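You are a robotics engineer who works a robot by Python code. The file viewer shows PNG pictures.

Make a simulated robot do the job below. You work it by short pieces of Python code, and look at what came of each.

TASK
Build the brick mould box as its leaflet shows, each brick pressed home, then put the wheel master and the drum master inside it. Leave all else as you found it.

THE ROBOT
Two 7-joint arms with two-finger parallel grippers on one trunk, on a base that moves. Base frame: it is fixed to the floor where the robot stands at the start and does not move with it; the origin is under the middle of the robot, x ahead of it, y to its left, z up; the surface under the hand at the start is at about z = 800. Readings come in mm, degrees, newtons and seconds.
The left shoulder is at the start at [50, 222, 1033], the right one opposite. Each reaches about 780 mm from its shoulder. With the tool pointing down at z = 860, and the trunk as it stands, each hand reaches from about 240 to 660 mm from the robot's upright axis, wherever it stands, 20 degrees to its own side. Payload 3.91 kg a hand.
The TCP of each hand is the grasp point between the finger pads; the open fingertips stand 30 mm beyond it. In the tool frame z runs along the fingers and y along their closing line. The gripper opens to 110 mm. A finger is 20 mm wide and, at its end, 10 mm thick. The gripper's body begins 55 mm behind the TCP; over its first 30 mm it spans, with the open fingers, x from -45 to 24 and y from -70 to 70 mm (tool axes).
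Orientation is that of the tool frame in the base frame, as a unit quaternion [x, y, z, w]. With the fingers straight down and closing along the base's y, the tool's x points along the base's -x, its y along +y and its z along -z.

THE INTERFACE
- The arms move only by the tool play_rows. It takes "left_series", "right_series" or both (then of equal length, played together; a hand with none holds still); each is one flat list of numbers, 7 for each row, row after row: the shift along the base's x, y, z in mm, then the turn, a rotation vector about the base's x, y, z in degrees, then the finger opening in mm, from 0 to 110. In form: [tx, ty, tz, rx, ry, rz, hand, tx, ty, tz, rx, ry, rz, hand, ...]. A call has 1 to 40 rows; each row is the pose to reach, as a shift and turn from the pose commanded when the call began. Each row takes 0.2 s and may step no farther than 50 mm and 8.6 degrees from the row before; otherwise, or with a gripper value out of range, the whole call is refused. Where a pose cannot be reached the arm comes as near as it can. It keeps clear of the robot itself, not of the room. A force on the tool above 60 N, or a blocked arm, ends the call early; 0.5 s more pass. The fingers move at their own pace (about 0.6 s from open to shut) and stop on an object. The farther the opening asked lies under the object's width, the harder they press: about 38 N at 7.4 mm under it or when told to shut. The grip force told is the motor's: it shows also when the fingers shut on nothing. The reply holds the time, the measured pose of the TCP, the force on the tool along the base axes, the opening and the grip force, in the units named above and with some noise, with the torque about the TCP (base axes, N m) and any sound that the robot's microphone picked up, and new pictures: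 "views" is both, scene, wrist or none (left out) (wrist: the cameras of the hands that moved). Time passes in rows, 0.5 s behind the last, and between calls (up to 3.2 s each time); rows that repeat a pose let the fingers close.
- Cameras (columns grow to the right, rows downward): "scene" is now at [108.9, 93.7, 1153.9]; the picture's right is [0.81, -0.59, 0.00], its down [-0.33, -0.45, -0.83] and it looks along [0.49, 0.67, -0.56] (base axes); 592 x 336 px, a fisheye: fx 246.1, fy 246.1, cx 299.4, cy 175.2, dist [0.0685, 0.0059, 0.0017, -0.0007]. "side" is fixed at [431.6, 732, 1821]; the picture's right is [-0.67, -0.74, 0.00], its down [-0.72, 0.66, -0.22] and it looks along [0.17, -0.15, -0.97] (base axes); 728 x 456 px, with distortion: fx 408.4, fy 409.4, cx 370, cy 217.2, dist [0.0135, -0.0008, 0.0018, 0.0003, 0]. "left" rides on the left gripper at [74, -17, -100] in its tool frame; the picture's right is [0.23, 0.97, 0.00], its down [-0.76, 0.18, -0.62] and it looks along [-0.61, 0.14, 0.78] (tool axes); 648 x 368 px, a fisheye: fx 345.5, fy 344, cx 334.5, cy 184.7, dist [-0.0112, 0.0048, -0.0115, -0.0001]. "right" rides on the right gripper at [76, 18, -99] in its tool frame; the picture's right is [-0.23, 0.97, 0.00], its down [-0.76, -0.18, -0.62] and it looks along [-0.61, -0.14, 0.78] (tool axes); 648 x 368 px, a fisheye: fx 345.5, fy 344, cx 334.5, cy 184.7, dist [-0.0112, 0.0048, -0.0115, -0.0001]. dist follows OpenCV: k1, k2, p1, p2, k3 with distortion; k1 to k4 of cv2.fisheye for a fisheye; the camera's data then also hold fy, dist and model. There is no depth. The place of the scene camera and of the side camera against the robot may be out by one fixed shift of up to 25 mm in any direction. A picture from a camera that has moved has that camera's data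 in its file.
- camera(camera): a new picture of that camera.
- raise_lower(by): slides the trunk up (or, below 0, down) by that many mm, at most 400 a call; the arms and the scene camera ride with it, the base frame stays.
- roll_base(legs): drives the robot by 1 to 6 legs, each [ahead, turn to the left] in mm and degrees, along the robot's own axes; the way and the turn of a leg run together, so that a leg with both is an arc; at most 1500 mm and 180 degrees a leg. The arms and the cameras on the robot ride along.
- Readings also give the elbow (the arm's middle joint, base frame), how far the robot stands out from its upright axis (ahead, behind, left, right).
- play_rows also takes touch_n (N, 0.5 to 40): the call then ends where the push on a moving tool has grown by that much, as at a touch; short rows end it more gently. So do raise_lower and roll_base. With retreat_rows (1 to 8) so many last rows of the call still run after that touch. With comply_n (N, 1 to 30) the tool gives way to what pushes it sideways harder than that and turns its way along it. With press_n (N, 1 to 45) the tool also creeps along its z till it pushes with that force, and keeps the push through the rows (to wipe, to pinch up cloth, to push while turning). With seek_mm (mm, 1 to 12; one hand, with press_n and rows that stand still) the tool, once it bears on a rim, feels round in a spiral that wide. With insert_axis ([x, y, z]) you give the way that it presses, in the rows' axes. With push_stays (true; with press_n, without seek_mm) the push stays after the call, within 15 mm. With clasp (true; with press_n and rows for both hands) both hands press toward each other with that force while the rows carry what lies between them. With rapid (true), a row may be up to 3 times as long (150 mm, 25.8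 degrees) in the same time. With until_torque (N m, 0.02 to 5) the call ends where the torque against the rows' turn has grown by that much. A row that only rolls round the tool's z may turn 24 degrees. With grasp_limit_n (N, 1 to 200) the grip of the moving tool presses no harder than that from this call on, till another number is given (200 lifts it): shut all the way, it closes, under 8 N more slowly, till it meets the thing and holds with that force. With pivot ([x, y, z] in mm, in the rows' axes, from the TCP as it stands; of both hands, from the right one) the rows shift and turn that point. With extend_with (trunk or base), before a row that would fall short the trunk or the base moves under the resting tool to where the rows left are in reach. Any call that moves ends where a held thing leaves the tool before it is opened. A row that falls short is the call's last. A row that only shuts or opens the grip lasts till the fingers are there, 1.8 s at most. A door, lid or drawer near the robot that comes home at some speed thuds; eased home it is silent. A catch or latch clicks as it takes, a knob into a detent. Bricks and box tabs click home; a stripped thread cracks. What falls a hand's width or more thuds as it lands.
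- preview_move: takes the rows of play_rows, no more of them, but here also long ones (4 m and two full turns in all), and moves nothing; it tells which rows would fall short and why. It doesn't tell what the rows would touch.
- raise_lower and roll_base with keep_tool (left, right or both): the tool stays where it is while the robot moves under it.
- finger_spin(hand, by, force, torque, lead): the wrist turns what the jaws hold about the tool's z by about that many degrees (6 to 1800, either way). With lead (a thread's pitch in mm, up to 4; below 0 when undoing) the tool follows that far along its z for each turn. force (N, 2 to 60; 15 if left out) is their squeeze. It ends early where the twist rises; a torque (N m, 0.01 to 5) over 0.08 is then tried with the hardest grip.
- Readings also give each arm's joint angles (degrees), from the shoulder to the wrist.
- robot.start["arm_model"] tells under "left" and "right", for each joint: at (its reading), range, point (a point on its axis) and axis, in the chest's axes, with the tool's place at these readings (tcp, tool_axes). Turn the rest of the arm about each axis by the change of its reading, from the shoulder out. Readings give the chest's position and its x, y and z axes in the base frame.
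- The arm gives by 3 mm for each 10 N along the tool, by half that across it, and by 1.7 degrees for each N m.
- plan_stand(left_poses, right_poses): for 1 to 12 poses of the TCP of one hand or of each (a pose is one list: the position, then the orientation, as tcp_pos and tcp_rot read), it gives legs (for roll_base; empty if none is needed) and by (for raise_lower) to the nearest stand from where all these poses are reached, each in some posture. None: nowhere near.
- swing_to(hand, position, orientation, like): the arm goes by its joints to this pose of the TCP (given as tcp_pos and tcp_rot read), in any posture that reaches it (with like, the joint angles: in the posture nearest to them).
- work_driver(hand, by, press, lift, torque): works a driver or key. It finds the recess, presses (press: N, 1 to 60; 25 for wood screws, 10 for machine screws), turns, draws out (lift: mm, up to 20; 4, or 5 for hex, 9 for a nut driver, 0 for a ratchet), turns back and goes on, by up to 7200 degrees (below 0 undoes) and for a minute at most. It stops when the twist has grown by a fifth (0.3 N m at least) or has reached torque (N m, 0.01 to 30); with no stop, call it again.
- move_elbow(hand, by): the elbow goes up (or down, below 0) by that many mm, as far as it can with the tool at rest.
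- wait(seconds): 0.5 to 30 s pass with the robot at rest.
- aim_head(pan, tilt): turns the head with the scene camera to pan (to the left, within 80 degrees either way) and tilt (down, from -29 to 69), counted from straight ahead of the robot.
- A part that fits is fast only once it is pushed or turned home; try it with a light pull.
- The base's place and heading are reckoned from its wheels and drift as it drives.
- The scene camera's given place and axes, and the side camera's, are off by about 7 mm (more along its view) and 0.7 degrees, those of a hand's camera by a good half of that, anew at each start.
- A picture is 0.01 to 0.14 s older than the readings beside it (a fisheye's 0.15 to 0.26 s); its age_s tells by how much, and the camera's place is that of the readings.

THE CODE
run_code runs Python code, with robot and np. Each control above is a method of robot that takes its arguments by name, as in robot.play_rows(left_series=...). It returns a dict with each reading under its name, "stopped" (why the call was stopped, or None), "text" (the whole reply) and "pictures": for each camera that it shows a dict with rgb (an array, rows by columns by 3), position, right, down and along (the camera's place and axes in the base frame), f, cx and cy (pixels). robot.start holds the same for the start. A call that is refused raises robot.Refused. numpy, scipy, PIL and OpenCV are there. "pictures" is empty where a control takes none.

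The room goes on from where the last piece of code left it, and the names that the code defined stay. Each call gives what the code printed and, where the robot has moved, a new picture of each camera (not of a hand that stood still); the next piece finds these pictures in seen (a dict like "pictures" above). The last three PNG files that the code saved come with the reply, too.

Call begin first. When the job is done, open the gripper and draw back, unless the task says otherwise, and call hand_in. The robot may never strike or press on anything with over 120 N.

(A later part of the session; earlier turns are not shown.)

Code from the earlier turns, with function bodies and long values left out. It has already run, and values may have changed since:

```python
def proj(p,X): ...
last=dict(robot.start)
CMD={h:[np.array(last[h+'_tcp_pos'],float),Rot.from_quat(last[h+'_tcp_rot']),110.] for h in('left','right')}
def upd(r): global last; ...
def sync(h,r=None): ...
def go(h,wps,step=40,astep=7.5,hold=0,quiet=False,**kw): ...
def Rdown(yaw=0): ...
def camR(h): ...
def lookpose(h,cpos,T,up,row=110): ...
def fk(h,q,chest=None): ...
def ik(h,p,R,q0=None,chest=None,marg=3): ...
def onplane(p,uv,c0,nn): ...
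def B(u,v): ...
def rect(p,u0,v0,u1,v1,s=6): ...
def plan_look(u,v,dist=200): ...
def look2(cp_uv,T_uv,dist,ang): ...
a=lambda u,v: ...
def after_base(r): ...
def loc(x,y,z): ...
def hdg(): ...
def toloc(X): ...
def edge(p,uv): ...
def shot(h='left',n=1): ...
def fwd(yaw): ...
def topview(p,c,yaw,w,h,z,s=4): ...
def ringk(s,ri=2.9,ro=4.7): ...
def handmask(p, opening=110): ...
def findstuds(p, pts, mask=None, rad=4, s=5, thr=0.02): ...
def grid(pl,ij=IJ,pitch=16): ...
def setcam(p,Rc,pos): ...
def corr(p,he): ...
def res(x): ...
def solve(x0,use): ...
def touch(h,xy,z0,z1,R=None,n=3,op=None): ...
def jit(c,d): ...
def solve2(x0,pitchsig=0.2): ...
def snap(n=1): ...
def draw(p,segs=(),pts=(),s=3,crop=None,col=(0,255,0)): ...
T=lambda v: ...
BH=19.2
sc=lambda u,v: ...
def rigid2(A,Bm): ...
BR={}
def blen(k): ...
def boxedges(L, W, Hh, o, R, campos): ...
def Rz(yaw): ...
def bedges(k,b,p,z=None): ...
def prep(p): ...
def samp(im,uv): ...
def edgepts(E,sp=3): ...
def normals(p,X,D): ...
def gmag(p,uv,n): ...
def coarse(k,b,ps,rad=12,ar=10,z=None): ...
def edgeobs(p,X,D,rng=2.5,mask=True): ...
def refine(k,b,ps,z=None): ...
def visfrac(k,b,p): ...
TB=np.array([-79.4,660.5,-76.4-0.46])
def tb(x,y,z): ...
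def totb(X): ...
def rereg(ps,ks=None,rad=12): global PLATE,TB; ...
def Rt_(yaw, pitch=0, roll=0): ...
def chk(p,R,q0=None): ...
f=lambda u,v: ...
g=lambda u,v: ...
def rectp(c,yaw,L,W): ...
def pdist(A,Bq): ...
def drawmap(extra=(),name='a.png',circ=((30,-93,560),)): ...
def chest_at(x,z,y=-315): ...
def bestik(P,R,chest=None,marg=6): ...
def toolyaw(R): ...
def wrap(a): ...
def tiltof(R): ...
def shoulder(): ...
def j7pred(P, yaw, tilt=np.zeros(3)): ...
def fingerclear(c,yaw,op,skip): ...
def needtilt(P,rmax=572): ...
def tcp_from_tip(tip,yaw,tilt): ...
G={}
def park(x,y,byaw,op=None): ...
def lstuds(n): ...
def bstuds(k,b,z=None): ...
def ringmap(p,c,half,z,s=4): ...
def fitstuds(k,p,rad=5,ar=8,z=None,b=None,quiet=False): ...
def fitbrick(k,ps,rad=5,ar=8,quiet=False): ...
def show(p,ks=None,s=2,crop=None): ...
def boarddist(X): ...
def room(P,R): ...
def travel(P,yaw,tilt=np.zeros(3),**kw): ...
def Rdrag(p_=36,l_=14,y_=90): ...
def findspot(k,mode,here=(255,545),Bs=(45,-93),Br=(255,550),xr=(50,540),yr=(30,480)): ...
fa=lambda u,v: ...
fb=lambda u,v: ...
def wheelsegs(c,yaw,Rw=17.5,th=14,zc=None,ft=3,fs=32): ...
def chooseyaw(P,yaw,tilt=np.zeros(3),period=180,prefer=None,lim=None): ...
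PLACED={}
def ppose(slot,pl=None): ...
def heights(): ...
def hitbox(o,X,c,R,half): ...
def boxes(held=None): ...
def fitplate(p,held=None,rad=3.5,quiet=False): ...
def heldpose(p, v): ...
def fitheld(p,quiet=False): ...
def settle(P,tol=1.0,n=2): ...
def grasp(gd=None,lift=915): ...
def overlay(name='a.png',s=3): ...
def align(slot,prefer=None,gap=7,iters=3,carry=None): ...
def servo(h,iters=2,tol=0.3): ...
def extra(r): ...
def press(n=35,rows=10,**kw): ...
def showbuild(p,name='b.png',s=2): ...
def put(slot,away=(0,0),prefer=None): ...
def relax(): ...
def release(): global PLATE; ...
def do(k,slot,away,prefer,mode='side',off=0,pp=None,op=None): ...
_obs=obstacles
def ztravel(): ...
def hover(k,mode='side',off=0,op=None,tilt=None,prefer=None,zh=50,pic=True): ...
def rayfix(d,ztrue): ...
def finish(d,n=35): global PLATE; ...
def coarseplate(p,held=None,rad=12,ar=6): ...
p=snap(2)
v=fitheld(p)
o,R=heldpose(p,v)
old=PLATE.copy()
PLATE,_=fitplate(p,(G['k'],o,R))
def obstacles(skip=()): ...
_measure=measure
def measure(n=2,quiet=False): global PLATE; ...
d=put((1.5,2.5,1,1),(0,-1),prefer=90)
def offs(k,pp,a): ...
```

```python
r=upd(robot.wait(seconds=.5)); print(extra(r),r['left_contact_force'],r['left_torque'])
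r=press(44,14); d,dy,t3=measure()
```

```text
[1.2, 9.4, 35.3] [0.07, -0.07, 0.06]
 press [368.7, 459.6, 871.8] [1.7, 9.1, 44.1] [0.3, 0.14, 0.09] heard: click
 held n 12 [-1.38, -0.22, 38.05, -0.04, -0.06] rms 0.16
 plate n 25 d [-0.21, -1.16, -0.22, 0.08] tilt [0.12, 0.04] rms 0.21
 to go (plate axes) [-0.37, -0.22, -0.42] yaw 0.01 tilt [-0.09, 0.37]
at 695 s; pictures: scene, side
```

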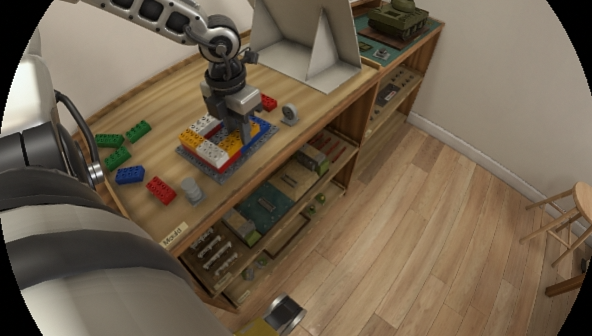

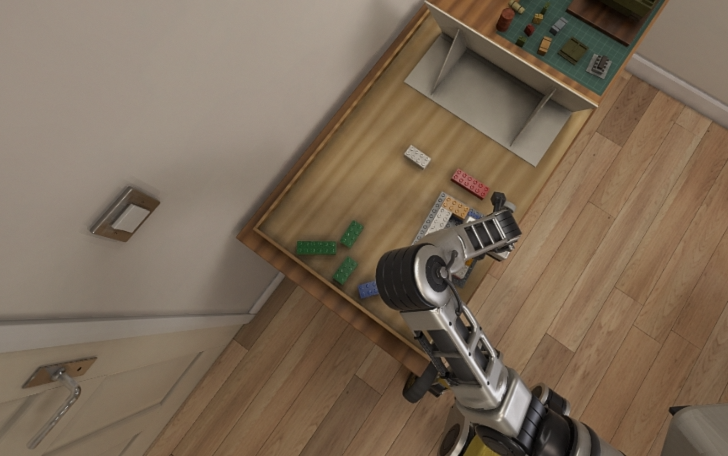

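```python
release()
_fin=finish
def finish(d,n=43): return _fin(d,n)
do('W4a',(9.5,2.5,1,1),(1,-1),90,pp=90,off=offs('W4a',90,15))
print(last['left_joint angles'],totb(PLATE[:3]),PLATE[3]-TB[2])
```

```text
relaxed by 17.7 [0.4, -0.7, 2.4]
  cmd offset [ 2.  -0.2  1.6]  
 plate n 43 d [-0.18, -0.98, -0.13, 0.13] tilt [0.31, -0.01] rms 0.16
W4a yaw 90 j7 -131 clear [(107.6, 'R6a'), (109.4, 'plate')] 107
W4a studs 8 moved [-2.5 -1.2 -0.1] rms 0.32 scale 0.984 resp 0.2
left t 708.2 pos [645.2, 409.2, 895.4] rot err [-0.9 -0.8  0.3] F [0.1, 0.0, 0.0] T [0.03, 0.0, -0.04] open 0.0 29.5 stop None
Traceback (most recent call last):
  File "code88", line 5, in <module>
    do('W4a',(9.5,2.5,1,1),(1,-1),90,pp=90,off=offs('W4a',90,15))
    ~~^^^^^^^^^^^^^^^^^^^^^^^^^^^^^^^^^^^^^^^^^^^^^^^^^^^^^^^^^^^
  File "code76", line 3, in do
    hover(k,mode=mode,tilt=np.zeros(3),pic=False,off=off,prefer=None if pp is None else TB[2]+pp,op=op); grasp()
                                                                                                         ~~~~~^^
  File "code68", line 81, in grasp
    W=32 if G['mode']=='side' else blen(k); assert abs(r['left_opening']-W+1.5)<2.5
                                                   ^^^^^^^^^^^^^^^^^^^^^^^^^^^^^^^^
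AssertionError
at 708 s; pictures: scene, left, side
```

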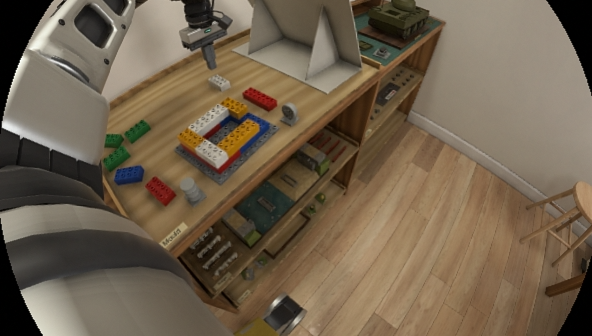

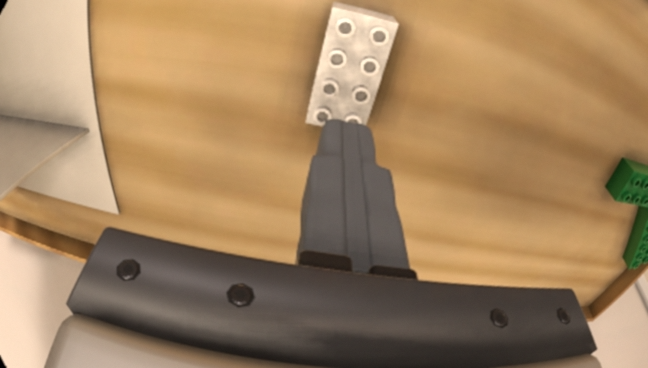

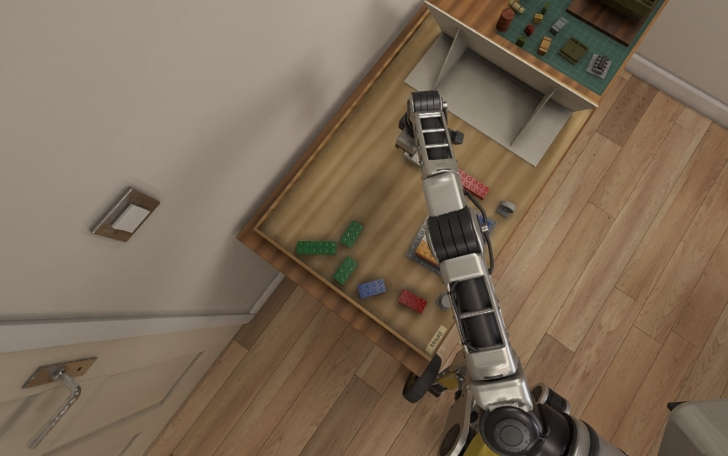

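```python
print(last['text']); print(CMD['left'][0],totb(CMD['left'][0]),totb(last['left_tcp_pos']),totb(shoulder()))
for dz in(0,30,60,110):
    print(dz,robot.preview_move(left_series=[0,0,dz,0,0,0,0])['text'])
```

```text
time: 708.2
left_tcp_pos: [645.2, 409.2, 895.4]
left_tcp_rot: [-0.115, 0.993, -0.009, 0.006]
left_contact_force: [0.1, 0.0, 0.0]
left_mean force: [-0.06, 0.1, -0.1]
left_torque: [0.03, 0.0, -0.04]
left_opening: 0.0
left_finger_force: 29.5
left_joint angles: [-66.6, 128.8, 1.2, 38.1, -20.3, 67.4, -131.7]
left_elbow: [413.8, 565.6, 1174.3]
right_tcp_pos: [-612.3, 485.9, 1137.3]
right_tcp_rot: [0.957, 0.29, 0.002, 0.002]
right_contact_force: [0.9, 0.7, 0.9]
right_mean force: [0.21, 0.0, 0.01]
right_torque: [0.05, 0.0, 0.02]
right_opening: 110.2
right_finger_force: 0.0
right_joint angles: [67.6, 144.3, -49.5, 101.8, -65.0, 111.1, -140.9]
right_elbow: [-516.6, 733.8, 1216.0]
left joints allow a turn about the tool's z of: [40.0, -300.0]
trunk travel left (down, up): [-359.0, 123.0]
robot x, y, heading: [-78.7, 672.1, -75.7]
stands out: [493.0, 293.0, 687.0, 609.0]
chest position: [-82.6, 676.6, 1117.2]
chest axes: [[0.2429, -0.97, 0.0], [0.97, 0.2429, 0.0], [0.0, 0.0, 1.0]]
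head pan, tilt: [40.0, 55.0]
[640.8 400.1 752.5] [[421.6 319.2 752.5]] [[413.8 325.6 895.4]] [[  32.8  -98.2 1117.2]]
0 every row is in reach
30 every row is in reach
60 every row is in reach
110 every row is in reach
at 708 s; pictures: scene, side
```

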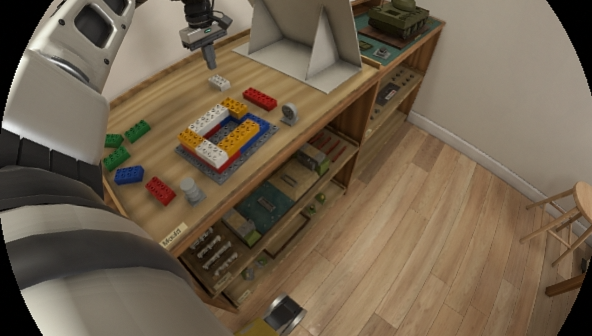

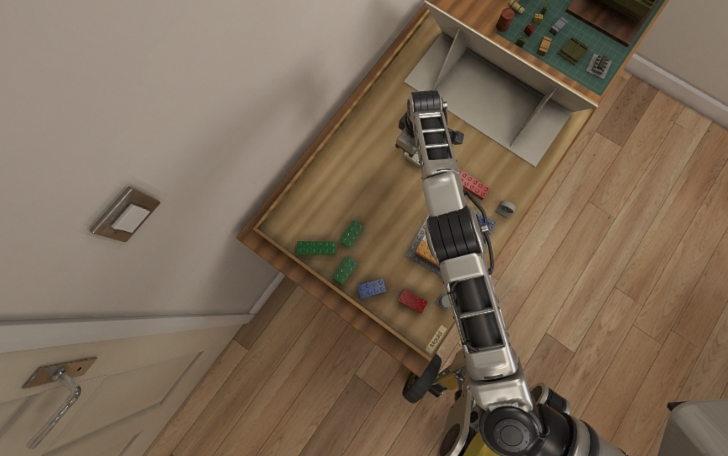

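```python
sync('left'); CMD['left'][2]=0
_go=go
def go(h,wps,**kw):
    r=_go(h,wps,**kw)
    if 'press_n' not in kw and not r['stopped'] and r[h+'_contact_force'][2]<4:
        e=np.linalg.norm(np.array(r[h+'_tcp_pos'])-CMD[h][0])
        if e>9 and not G.get('relaxing'): sync(h); raise Exception('fell short by %.0f: %s'%(e,extra(r)))
    return r
_relax=relax
def relax():
    G['relaxing']=True
    try: _relax()
    finally: G['relaxing']=False
go('left',[(CMD['left'][0]+[0,0,70],None,90)])
travel(tb(330,250,1000),TB[2]+100)
def fixelbow():
    P,R=CMD['left'][:2]; q0=np.array(last['left_joint angles'])
    qq,e=ik('left',P,R,[35,100,-50,q0[3],-80,70,q0[6]]); print(q0,qq,round(e,2),totb(fk('left',qq)[2][3]))
    W=np.array([totb(fk('left',q0+(qq-q0)*t)[0])[0] for t in np.linspace(0,1,9)]); print(W.min(0),W.max(0))
    assert e<1 and W[:,2].min()>950 and W[:,0].max()<480 and W[:,1].max()<440
    r=upd(robot.swing_to(hand='left',position=[float(v) for v in P],orientation=[float(v) for v in R.as_quat()],like=[float(v) for v in qq]))
    print(r['stopped'],r['left_joint angles'],totb(r['left_elbow']),np.array(r['left_tcp_pos'])-P)
fixelbow()
```

```text
left t 709.1 pos [645.4, 407.2, 965.3] rot err [ 0.3 -0.3 -0.1] F [0.2, -0.6, -0.4] T [0.04, -0.05, -0.01] open 89.7 0.1 stop None
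[ -15.4  134.3  -26.1   83.9  -34.8   62.1 -106.1] [ 52.   88.2 -36.8  83.4 -92.9 104.9 -86.4] 0.0 [[  55.5  198.9 1116.9]]
[277.7 248.2 983.5] [ 330.7  271.1 1001.2]
None [40.1, 87.9, -25.0, 83.7, -93.2, 104.9, -86.1] [[  55.1  201.1 1118. ]] [-0.1 -0.2 -0.3]
at 713 s; pictures: scene, left, side
```

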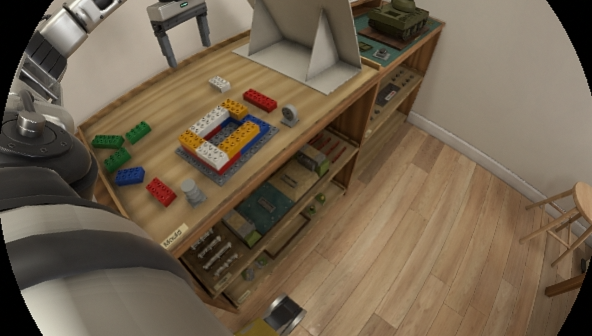

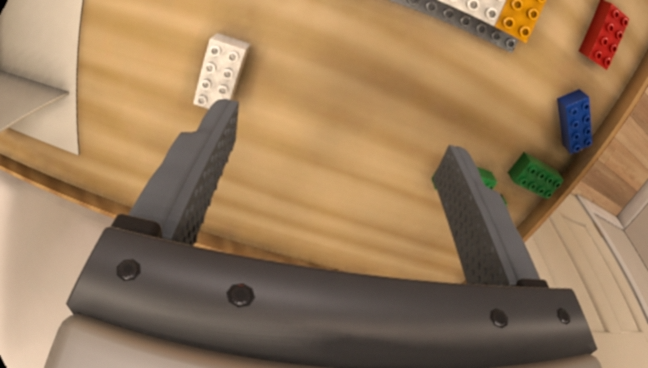

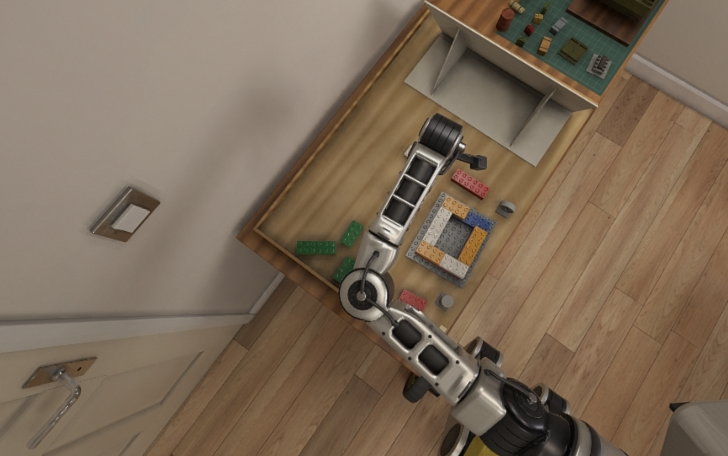

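```python
do('W4a',(9.5,2.5,1,1),(1,-1),90,pp=90,off=offs('W4a',90,15))
print(last['left_joint angles'],totb(PLATE[:3]),PLATE[3]-TB[2])
```

```text
W4a yaw 90 j7 -124 clear [(104.8, 'R6a'), (106.8, 'plate')] 105
W4a studs 8 moved [-0.3 -0.2 -0.1] rms 0.19 scale 0.992 resp 0.22
left t 718.6 pos [644.3, 405.0, 847.5] rot err [-0.2  0.1  0.3] F [-0.5, -0.3, 0.5] T [-0.02, -0.01, -0.02] open 30.6 38.1 stop None
 held n 8 [14.31, -0.2, 39.16, -0.66, 0.03] rms 0.24
W4a slot (9.5, 2.5, 1, 1) yaw 90 j7 -60 finger room 4.3
  err [-2.4, -0.31, -28.27] yaw 0.57 tilt [-0.02, -0.13] n 38 8
  err [-1.44, 2.59, -8.82] yaw 0.02 tilt [0.01, -0.07] n 27 8
  err [-0.78, 1.85, -7.61] yaw 0.04 tilt [0.05, -0.09] n 29 8
  touch [-0.05, 0.09, -3.38] yaw 0.0 tilt [0.08, -0.12] [-0.2, -0.1, 0.3] True
 press [417.3, 412.9, 872.9] [-1.5, 7.1, 43.3] [0.32, 0.29, -0.04] heard: click
  home? [-0.1, -0.06, 0.17] sank 3.5 yaw -0.06 tilt [0.56, 0.29] held [14.2, -0.2, 39.2, -0.4, 0.1]
  relaxed by 20.6 [1.1, -0.4, 2.0]
  cmd offset [ 0.7  0.5 -1.9]  
 plate n 70 d [-0.84, 1.79, -1.42, 0.22] tilt [0.08, -0.04] rms 0.15
[32.1, 75.6, -24.2, 106.3, -99.4, 101.6, -61.9] [[292.7 116.  818.2]] 6.330308510368255
at 739 s; pictures: scene, left, side, a.png, b.png
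```

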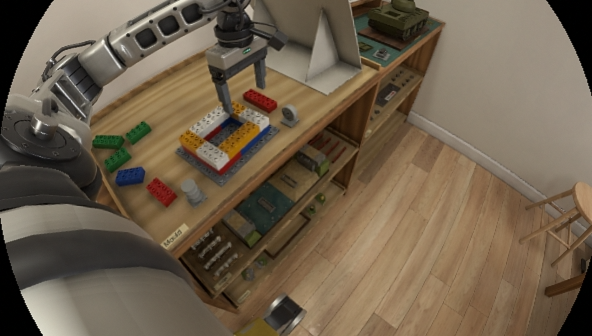

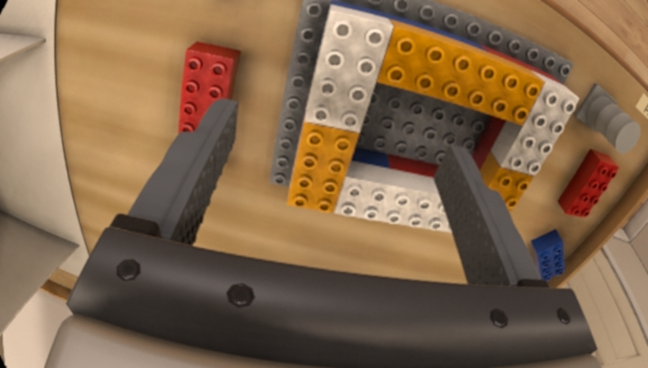

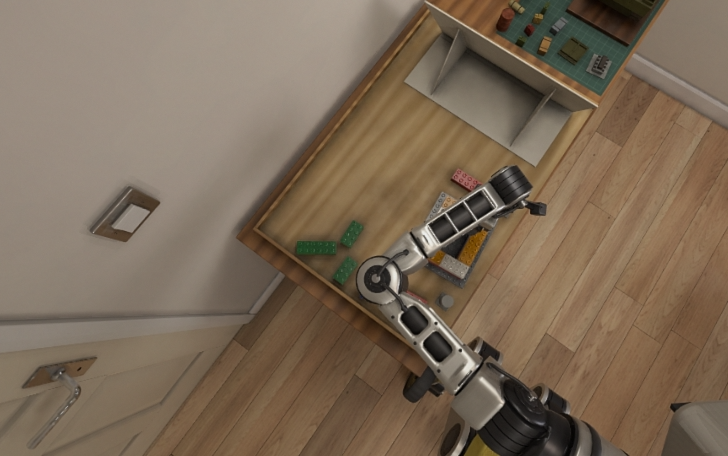

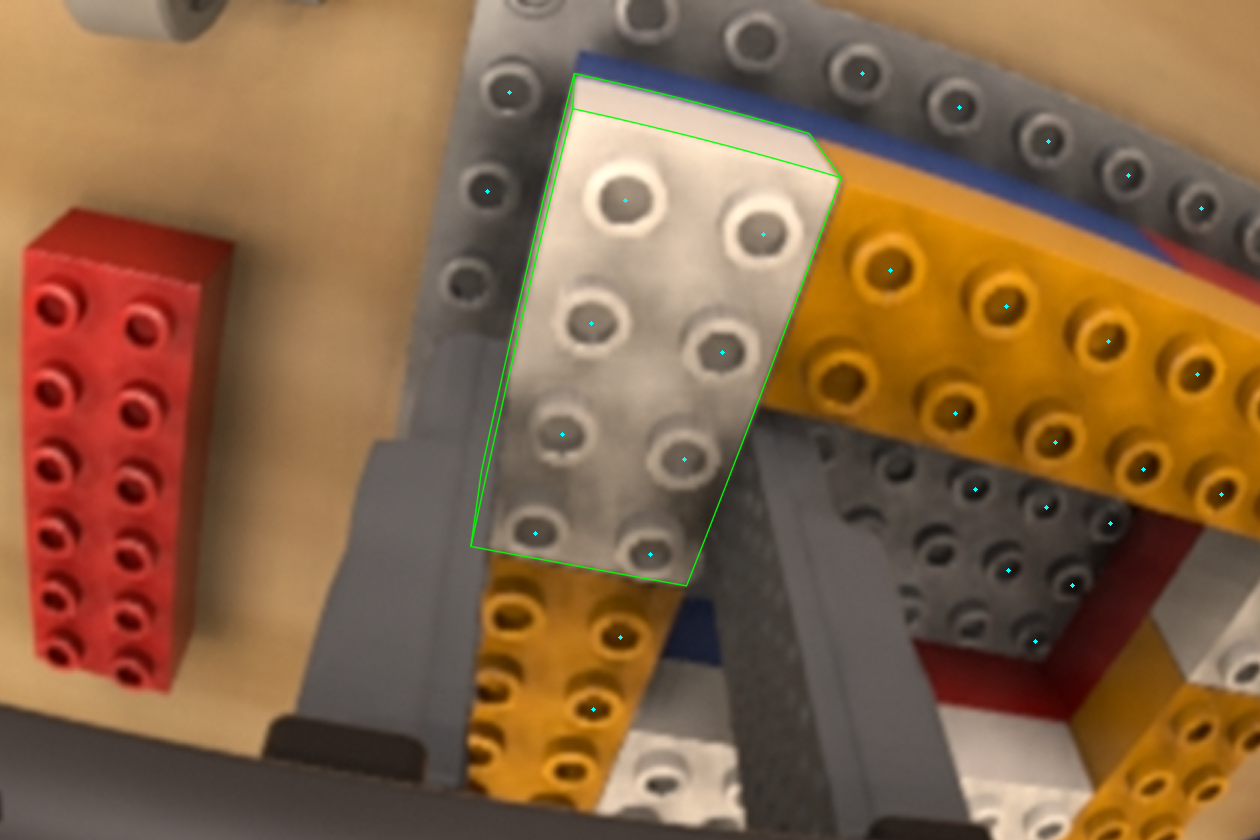

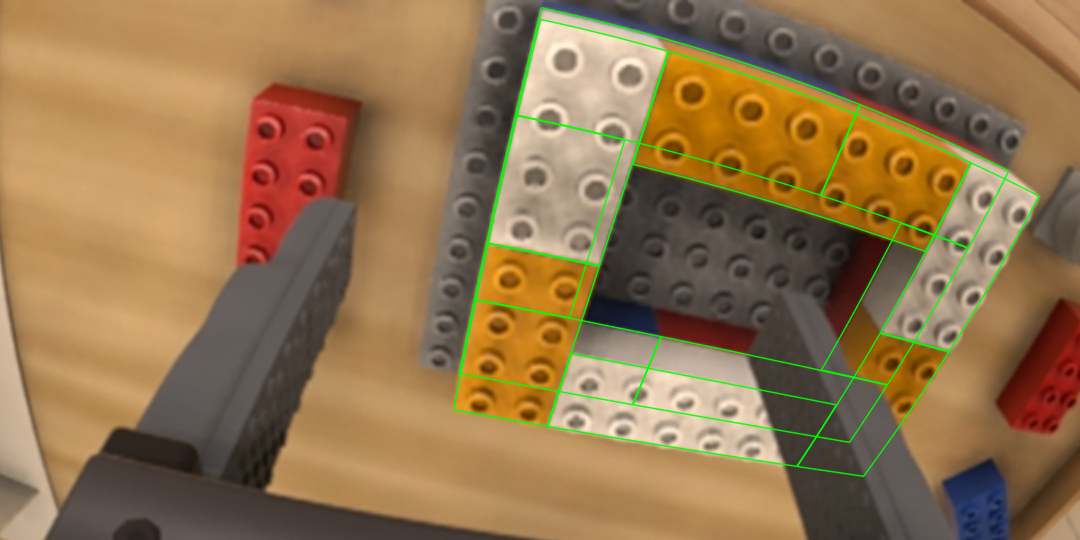

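```python
if do('G4b',(2.5,7.5,2,0),(0,0),180,pp=185):
    print(last['left_joint angles'])
    do('R6a',(7.5,7.5,2,0),(1,0),180,pp=92)
print(last['left_joint angles'],totb(PLATE[:3]),PLATE[3]-TB[2])
```

```text
G4b yaw -175 j7 -27 clear [(26.4, 'G6'), (40.4, 'G4a')] 78
G4b studs 8 moved [ 0.  -1.4 -0.8] rms 0.38 scale 0.981 resp 0.38
left t 746.0 pos [585.5, 661.5, 848.2] rot err [ 0.  -0.2 -0. ] F [-0.3, 0.4, 0.3] T [0.0, -0.02, 0.03] open 30.5 38.0 stop None
 held n 8 [-2.07, -0.07, 39.54, -0.41, -0.01] rms 0.14
G4b slot (2.5, 7.5, 2, 0) yaw -180 j7 10 finger room 99
  err [-0.38, 0.43, -10.12] yaw 0.61 tilt [0.05, -0.2] n 34 8
  err [-0.06, -0.74, -7.66] yaw 0.15 tilt [0.32, 0.19] n 35 8
  err [-0.01, -0.49, -7.52] yaw 0.13 tilt [-0.45, 0.06] n 35 8
  touch [-0.35, -0.26, -3.73] yaw 0.2 tilt [-0.01, -0.11] [0.1, -0.4, 0.1] True
 press [444.1, 536.3, 892.1] [-3.1, 7.9, 40.3] [0.18, 0.15, -0.21] heard: click
  home? [-0.39, -0.44, -0.41] sank 3.3 yaw 0.09 tilt [-0.13, 0.59] held [-2.0, -0.2, 39.2, -0.5, -0.1]
  relaxed by 17.5 [-0.7, 0.7, 0.9]
  cmd offset [ 1.7  0.7 -0.7]  
 plate n 40 d [1.76, 0.78, -0.36, 0.25] tilt [0.11, 0.14] rms 0.4
[16.0, 127.0, -41.9, 118.6, -64.2, 56.9, 8.2]
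R6a yaw 92 j7 -92 clear [(75.2, 'plate'), (18.4, 'plate')] -13
R6a studs 12 moved [-2.3  0.2 -0. ] rms 0.19 scale 0.995 resp 0.26
left t 772.3 pos [486.9, 346.7, 847.5] rot err [-0.3  0.2 -0. ] F [-0.6, -0.4, 0.3] T [0.0, 0.01, 0.0] open 30.3 38.3 stop None
 held n 12 [-0.19, -0.31, 38.43, 0.17, -0.16] rms 0.15
R6a slot (7.5, 7.5, 2, 0) yaw -180 j7 12 finger room 38.2
  err [-1.59, 0.04, -28.68] yaw 0.05 tilt [-0.17, 0.17] n 29 12
  err [-2.66, -0.04, -8.75] yaw 0.13 tilt [-0.27, 0.09] n 27 12
  err [-1.0, -0.7, -6.62] yaw 0.11 tilt [0.17, -0.15] n 28 12
  touch [-0.41, -0.11, -3.43] yaw 0.14 tilt [-0.03, 0.09] [-0.6, -0.1, 0.7] True
 press [469.8, 461.8, 890.9] [-1.2, 10.2, 43.8] [0.35, 0.15, -0.02] heard: click
  home? [-0.39, -0.2, 0.12] sank 3.5 yaw 0.17 tilt [-0.21, 0.58] held [-0.3, -0.2, 38.5, 0.0, -0.1]
  relaxed by 18.5 [1.3, 0.1, 2.0]
  cmd offset [ 0.2  2.1 -0.3]  
 plate n 72 d [-0.64, 0.64, 0.17, -0.32] tilt [0.06, 0.12] rms 0.23
[-7.2, 123.6, -19.8, 104.4, -59.6, 58.2, 7.9] [[294.2 116.5 818.8]] 6.860320325886519
at 793 s; pictures: scene, left, side, a.png, b.png
```

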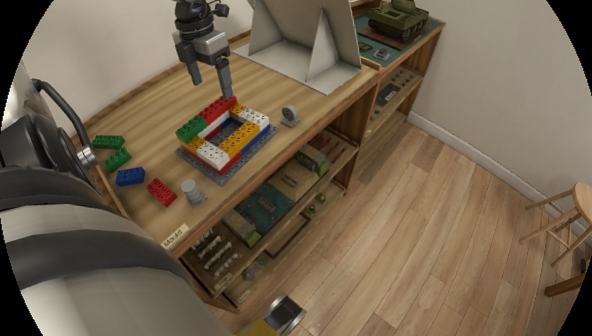

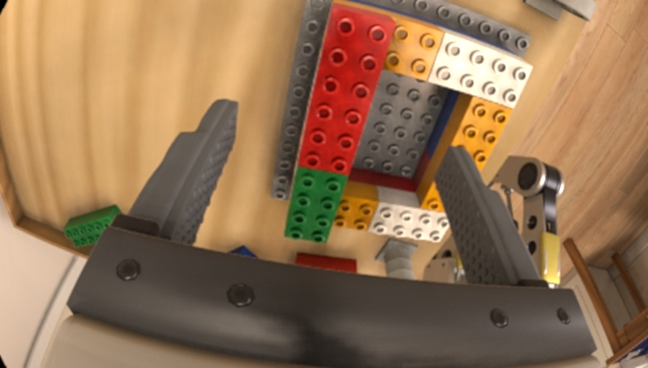

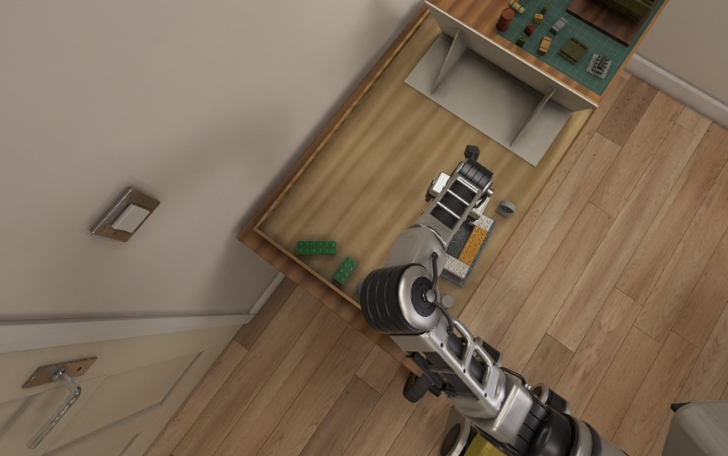

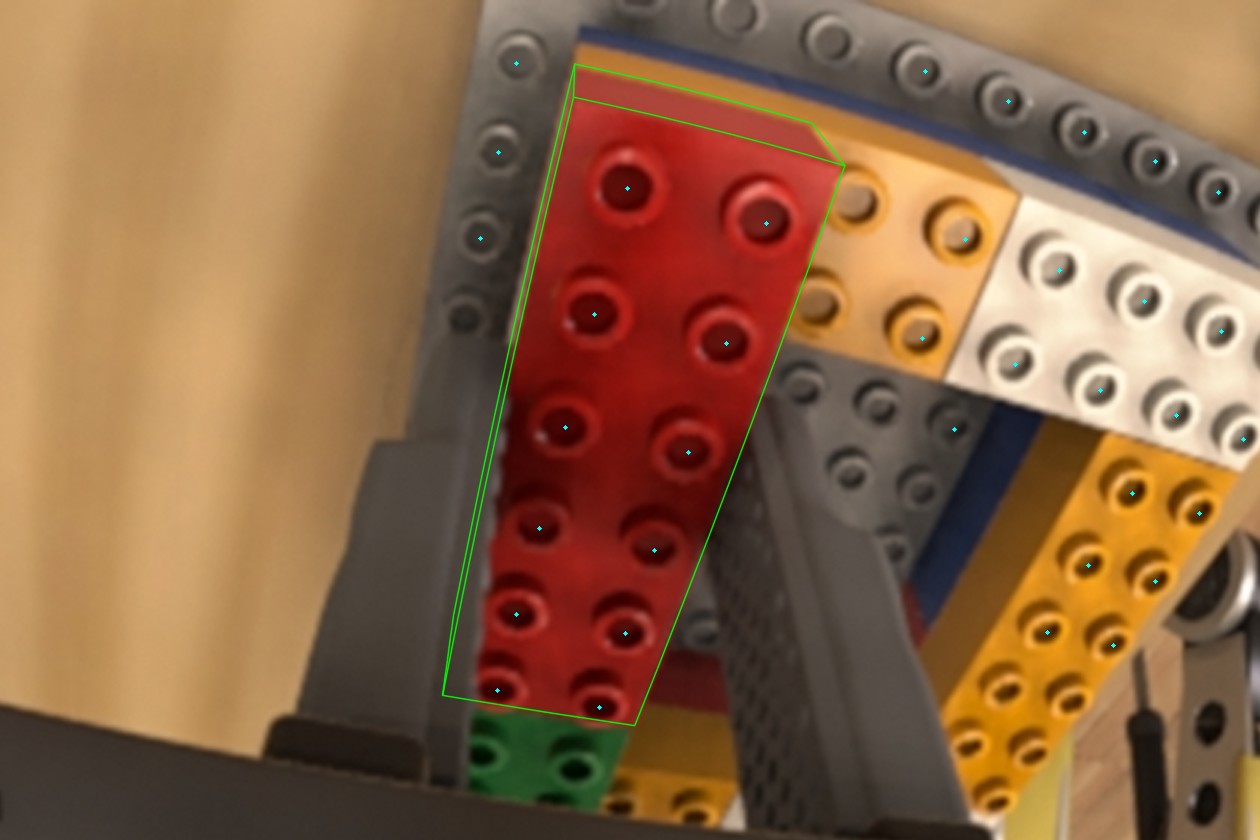

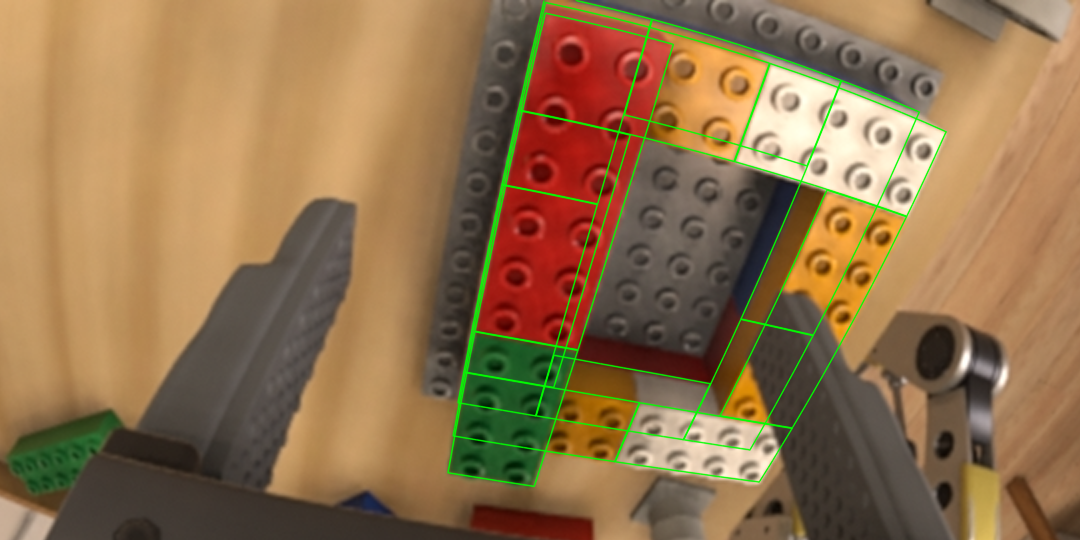

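```python
travel(tb(300,220,1000),TB[2]+140)
fixelbow()
after_base(robot.raise_lower(by=60)); CMD['left'][2]=90
travel(tb(290,110,985),TB[2]+120,hold=3)
p=snap(2); CMD['left'][0]=(CMD['left'][0]+p['pt'])/2; PLATE,_=fitplate(p)
do('B4c',(1.5,4.5,2,1),(0,-1),90,pp=141)
print(last['left_joint angles'],totb(PLATE[:3]),PLATE[3]-TB[2])
```

```text
[  9.6 119.1 -25.6  96.6 -62.2  73.7 -47.2] [ 37.2 101.3 -33.6  96.1 -80.6  93.2 -40.8] 0.0 [[  13.   196.  1170.9]]
[291.9 219.5 998.5] [ 300.   223.8 1001.1]
None [33.5, 102.3, -30.7, 95.8, -79.2, 92.5, -41.1] [[  14.1  193.5 1175. ]] [0.9 0.1 0.6]
None 797.2 [-78.7, 672.1, -75.7] [414.0, 293.0, 594.0, 609.0] [-82.8, 677.6, 1182.0] [515.2, 495.8, 1058.6] [-613.2, 484.3, 1197.6]
d -329 l 674 heading off parallel 2.2
 plate n 59 d [-0.51, -0.65, 0.48, 0.18] tilt [0.26, 0.05] rms 0.21
B4c yaw 140 j7 -54 clear [(32.1, 'G4a'), (22.1, 'rimL')] 88
B4c studs 8 moved [1.4 0.1 1. ] rms 0.15 scale 0.994 resp 0.3
left t 805.9 pos [450.2, 709.6, 846.7] rot err [0.2 0.1 0. ] F [0.6, -0.5, 0.0] T [0.02, 0.0, 0.01] open 30.3 37.5 stop None
 held n 8 [0.73, -0.23, 38.08, -0.01, -0.13] rms 0.24
B4c slot (1.5, 4.5, 2, 1) yaw 90 j7 -60 finger room 21.3
  err [1.46, 3.86, -31.94] yaw -0.43 tilt [0.06, -0.08] n 40 8
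  err [-1.08, 1.06, -7.6] yaw 0.16 tilt [-0.25, 0.28] n 35 8
  err [-1.55, 0.32, -7.03] yaw 0.04 tilt [0.24, -0.1] n 34 8
  touch [0.17, 0.65, -3.99] yaw 0.02 tilt [0.11, 0.06] [-0.4, 0.0, 0.5] True
 press [392.1, 538.3, 890.4] [-0.4, 7.6, 44.2] [0.21, 0.19, -0.15] heard: click
  home? [0.08, 0.54, -0.55] sank 3.4 yaw -0.05 tilt [-0.05, 0.16] held [0.7, -0.3, 38.3, -0.1, 0.0]
  relaxed by 15.5 [-0.4, 1.4, 2.9]
  cmd offset [ 0.8  2.5 -0.8]  
 plate n 47 d [0.17, 0.1, -0.57, 0.21] tilt [0.07, -0.3] rms 0.16
[32.8, 112.1, -56.4, 128.7, -88.3, 62.3, -61.4] [[294.6 118.5 818.9]] 6.566210530996486
at 824 s; pictures: scene, right, left, side, a.png, b.png
```

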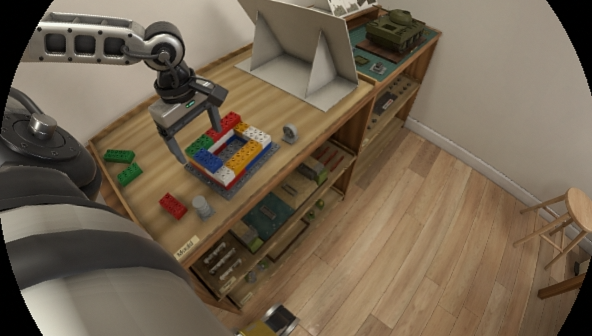

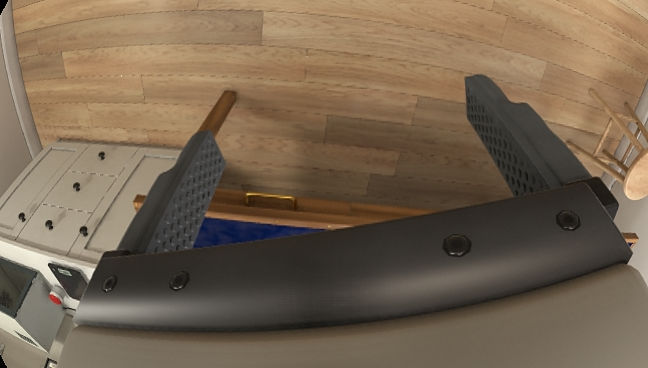

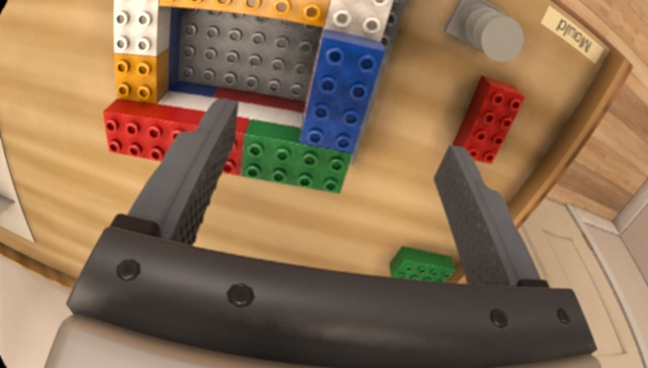

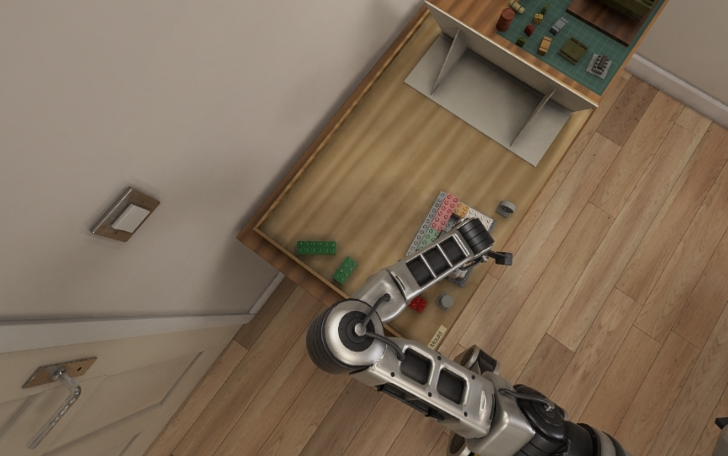

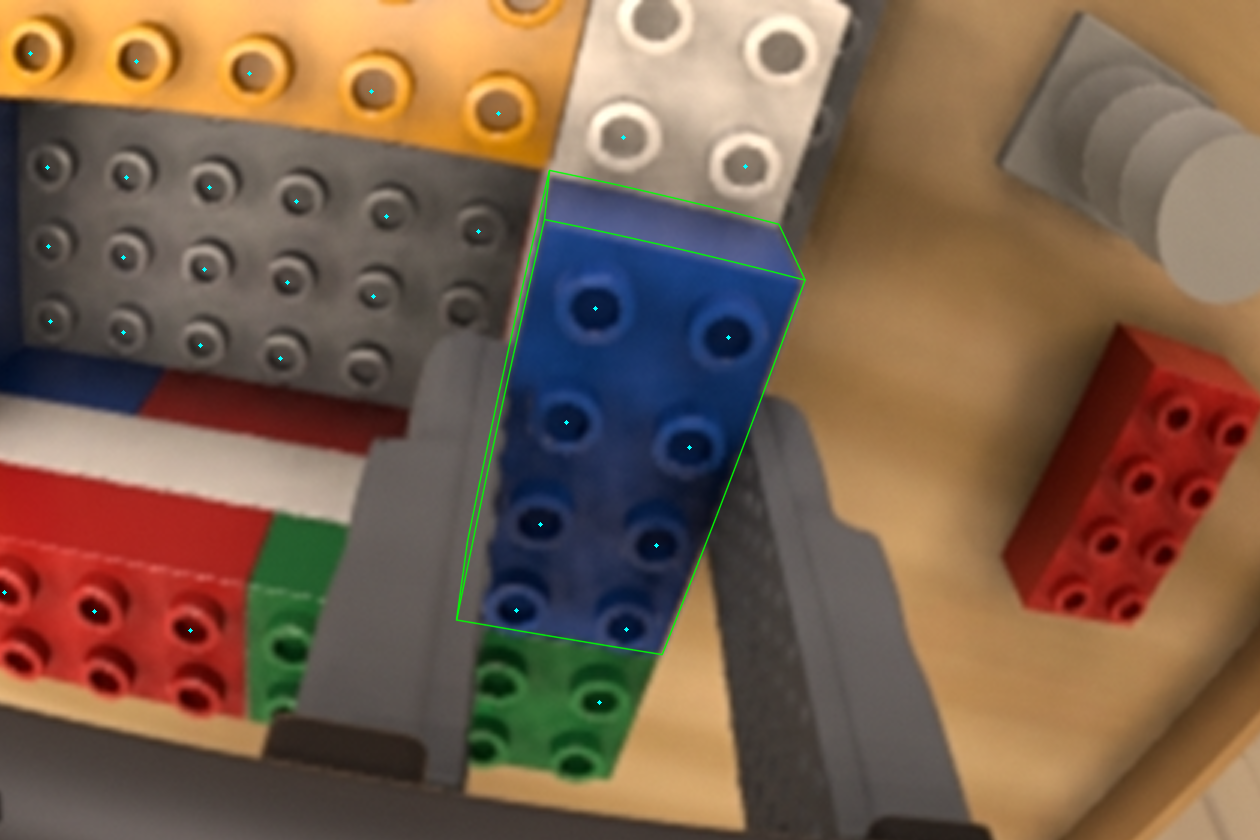

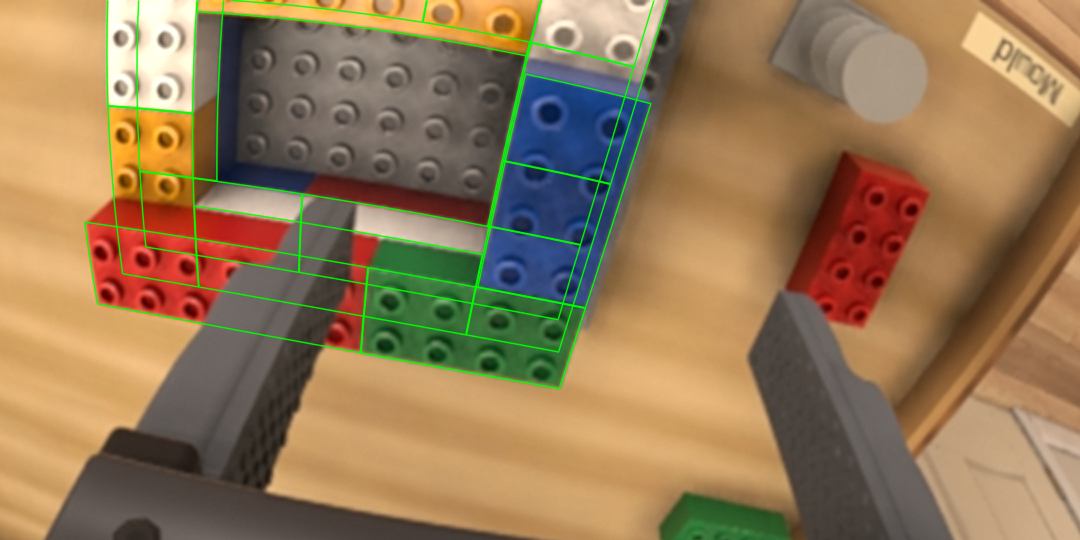

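```python
if do('G6',(3.5,1.5,2,0),(0,-1),180,pp=125):
    print(last['left_joint angles'])
    do('G4a',(9.5,4.5,2,1),(0,-1),90,pp=180)
print(last['left_joint angles'],totb(PLATE[:3]),PLATE[3]-TB[2])
```

```text
G6 yaw 126 j7 -105 clear [(61.0, 'rimL'), (15.0, 'rimL')] 208
G6 studs 12 moved [-0.6 -1.6 -0.2] rms 0.36 scale 0.987 resp 0.33
left t 831.2 pos [612.8, 749.8, 847.8] rot err [-0.2  0.5  0. ] F [0.0, -0.5, 0.3] T [-0.02, 0.01, -0.01] open 30.3 38.2 stop None
 held n 12 [-0.93, -0.24, 38.82, 0.24, -0.32] rms 0.21
G6 slot (3.5, 1.5, 2, 0) yaw -180 j7 39 finger room 6.9
  err [-0.43, 0.44, -28.7] yaw 0.16 tilt [0.14, -0.02] n 28 12
  err [0.94, 3.94, -9.83] yaw 0.08 tilt [0.14, -0.1] n 27 12
  err [0.18, 2.18, -6.84] yaw -0.42 tilt [0.17, -0.12] n 28 12
  touch [-0.41, -0.0, -3.79] yaw -0.0 tilt [0.24, -0.05] [0.6, 1.1, 0.4] True
 press [359.4, 489.1, 891.9] [-0.4, 8.6, 42.5] [0.23, 0.04, 0.14] heard: click
  home? [-0.36, -0.11, -0.26] sank 3.5 yaw 0.04 tilt [0.18, 0.34] held [-1.4, -0.2, 39.2, 0.1, -0.3]
  relaxed by 16.1 [-0.6, -0.3, 0.8]
  cmd offset [ 0.5 -0.7 -1.1]  
 plate n 35 d [-0.14, -0.02, 0.12, 0.1] tilt [0.29, -0.07] rms 0.16
[10.3, 103.6, -28.6, 128.2, -90.1, 67.7, 39.4]
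G4a yaw -180 j7 -36 clear [(37.8, 'rimL'), (37.9, 'rimL')] 106
G4a studs 8 moved [-1.2 -0.4 -0.2] rms 0.23 scale 0.989 resp 0.39
left t 856.7 pos [526.1, 731.3, 847.7] rot err [ 0.2 -0.1  0. ] F [-0.9, 0.2, 0.3] T [-0.03, 0.0, 0.01] open 30.6 38.0 stop None
 held n 8 [0.07, -0.12, 38.43, 0.05, -0.09] rms 0.14
G4a slot (9.5, 4.5, 2, 1) yaw 90 j7 -65 finger room 21.9
  err [-0.52, 1.64, -27.42] yaw 0.05 tilt [0.46, 0.02] n 44 8
  err [-0.28, 1.96, -8.41] yaw 0.01 tilt [-0.29, -0.2] n 33 8
  err [-1.26, 1.39, -7.28] yaw 0.07 tilt [0.06, 0.28] n 34 8
  touch [-0.1, 0.48, -3.77] yaw 0.17 tilt [0.06, 0.25] [0.7, -0.4, 1.4] True
 press [436.5, 416.3, 891.4] [-1.0, 7.0, 41.7] [0.3, 0.19, -0.03] heard: click
  home? [-0.13, 0.26, -0.24] sank 3.5 yaw 0.09 tilt [0.28, 0.16] held [0.0, -0.3, 38.5, 0.1, 0.0]
  relaxed by 22.0 [1.6, -1.5, 1.7]
  cmd offset [ 0.3  0.6 -1.3]  
 plate n 67 d [-1.06, -0.57, -0.75, -0.19] tilt [0.16, -0.1] rms 0.18
[35.4, 80.2, -38.1, 102.7, -98.1, 89.7, -65.4] [[295.5 117.9 819.3]] 6.903594066185704
at 878 s; pictures: scene, left, side, a.png, b.png
```

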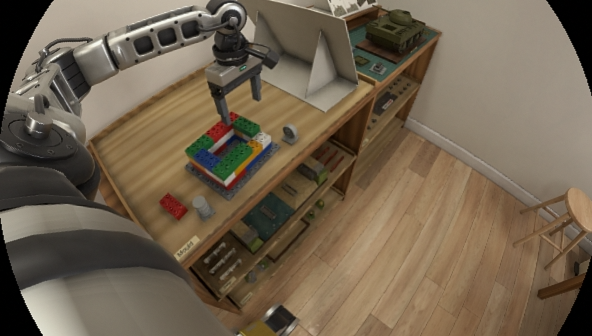

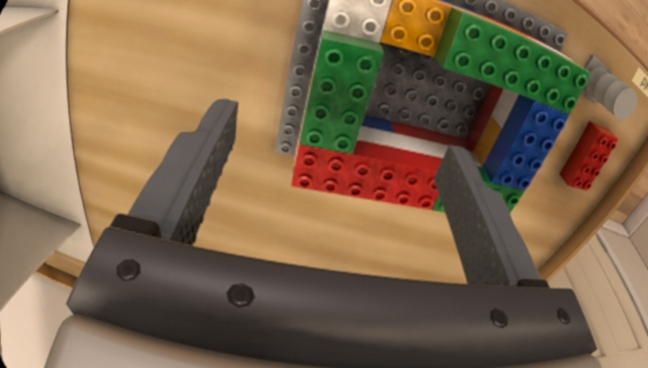

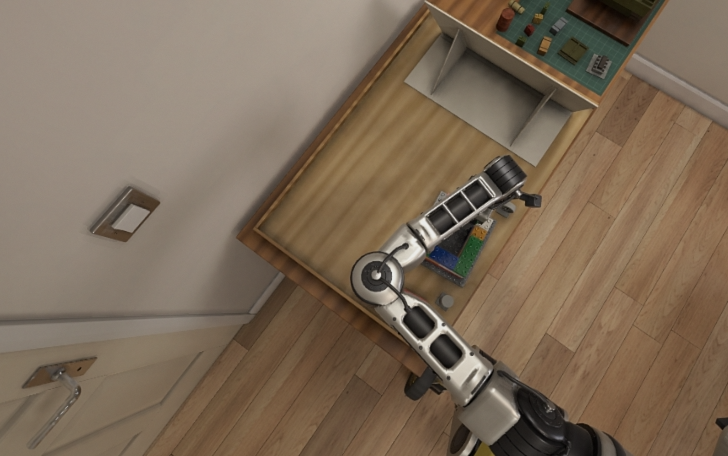

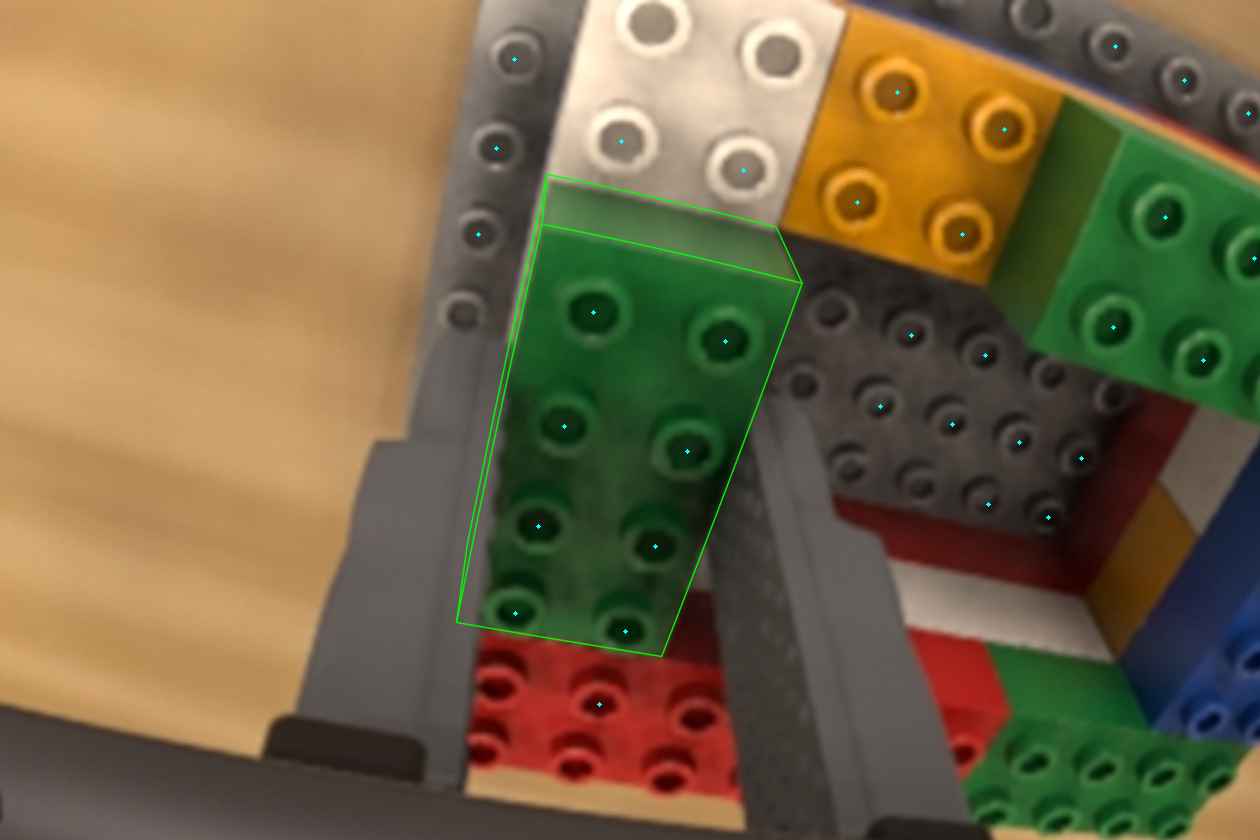

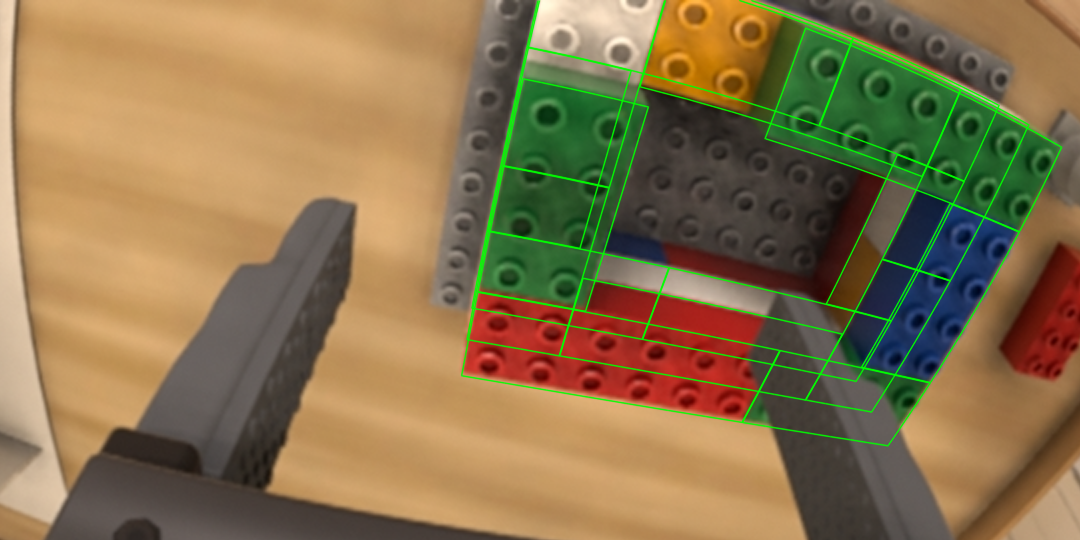

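```python
travel(tb(350,90,1000),TB[2]+95)
after_base(robot.roll_base(legs=[[-100,0]])); CMD['left'][2]=90
go('left',[(None,None,None)],hold=2,quiet=True)
p=snap(2); old=PLATE.copy(); PLATE=coarseplate(p,rad=7,ar=3); PLATE,_=fitplate(p)
th=PLATE[3]-old[3]; M=Rz(th)[:2,:2]; t=PLATE[:2]-M@old[:2]
for k in BR: BR[k]=np.r_[M@BR[k][:2]+t,BR[k][2]+th]
TB=np.r_[M@TB[:2]+t,TB[2]+th]; print(PLATE-old,totb(last['chest position']),hdg()-TB[2])
showbuild(p,'a.png')
```

```text
None 880.7 [-106.0, 773.6, -75.6] [430.0, 293.0, 577.0, 609.0] [-107.2, 773.3, 1182.7] [378.0, 514.0, 999.7] [-635.2, 579.7, 1198.6]
d -335 l 779 heading off parallel 2.3
 coarse [10.3  0.   1.   0. ]
 plate n 56 d [0.22, 0.43, -0.42, -0.06] tilt [0.03, -0.39] rms 0.23
[ 0.2  1.4 -0.4 -0.1] [[-112.6 -323.3 1182.6]] 0.8776527137657126
at 881 s; pictures: scene, right, left, side, a.png
```

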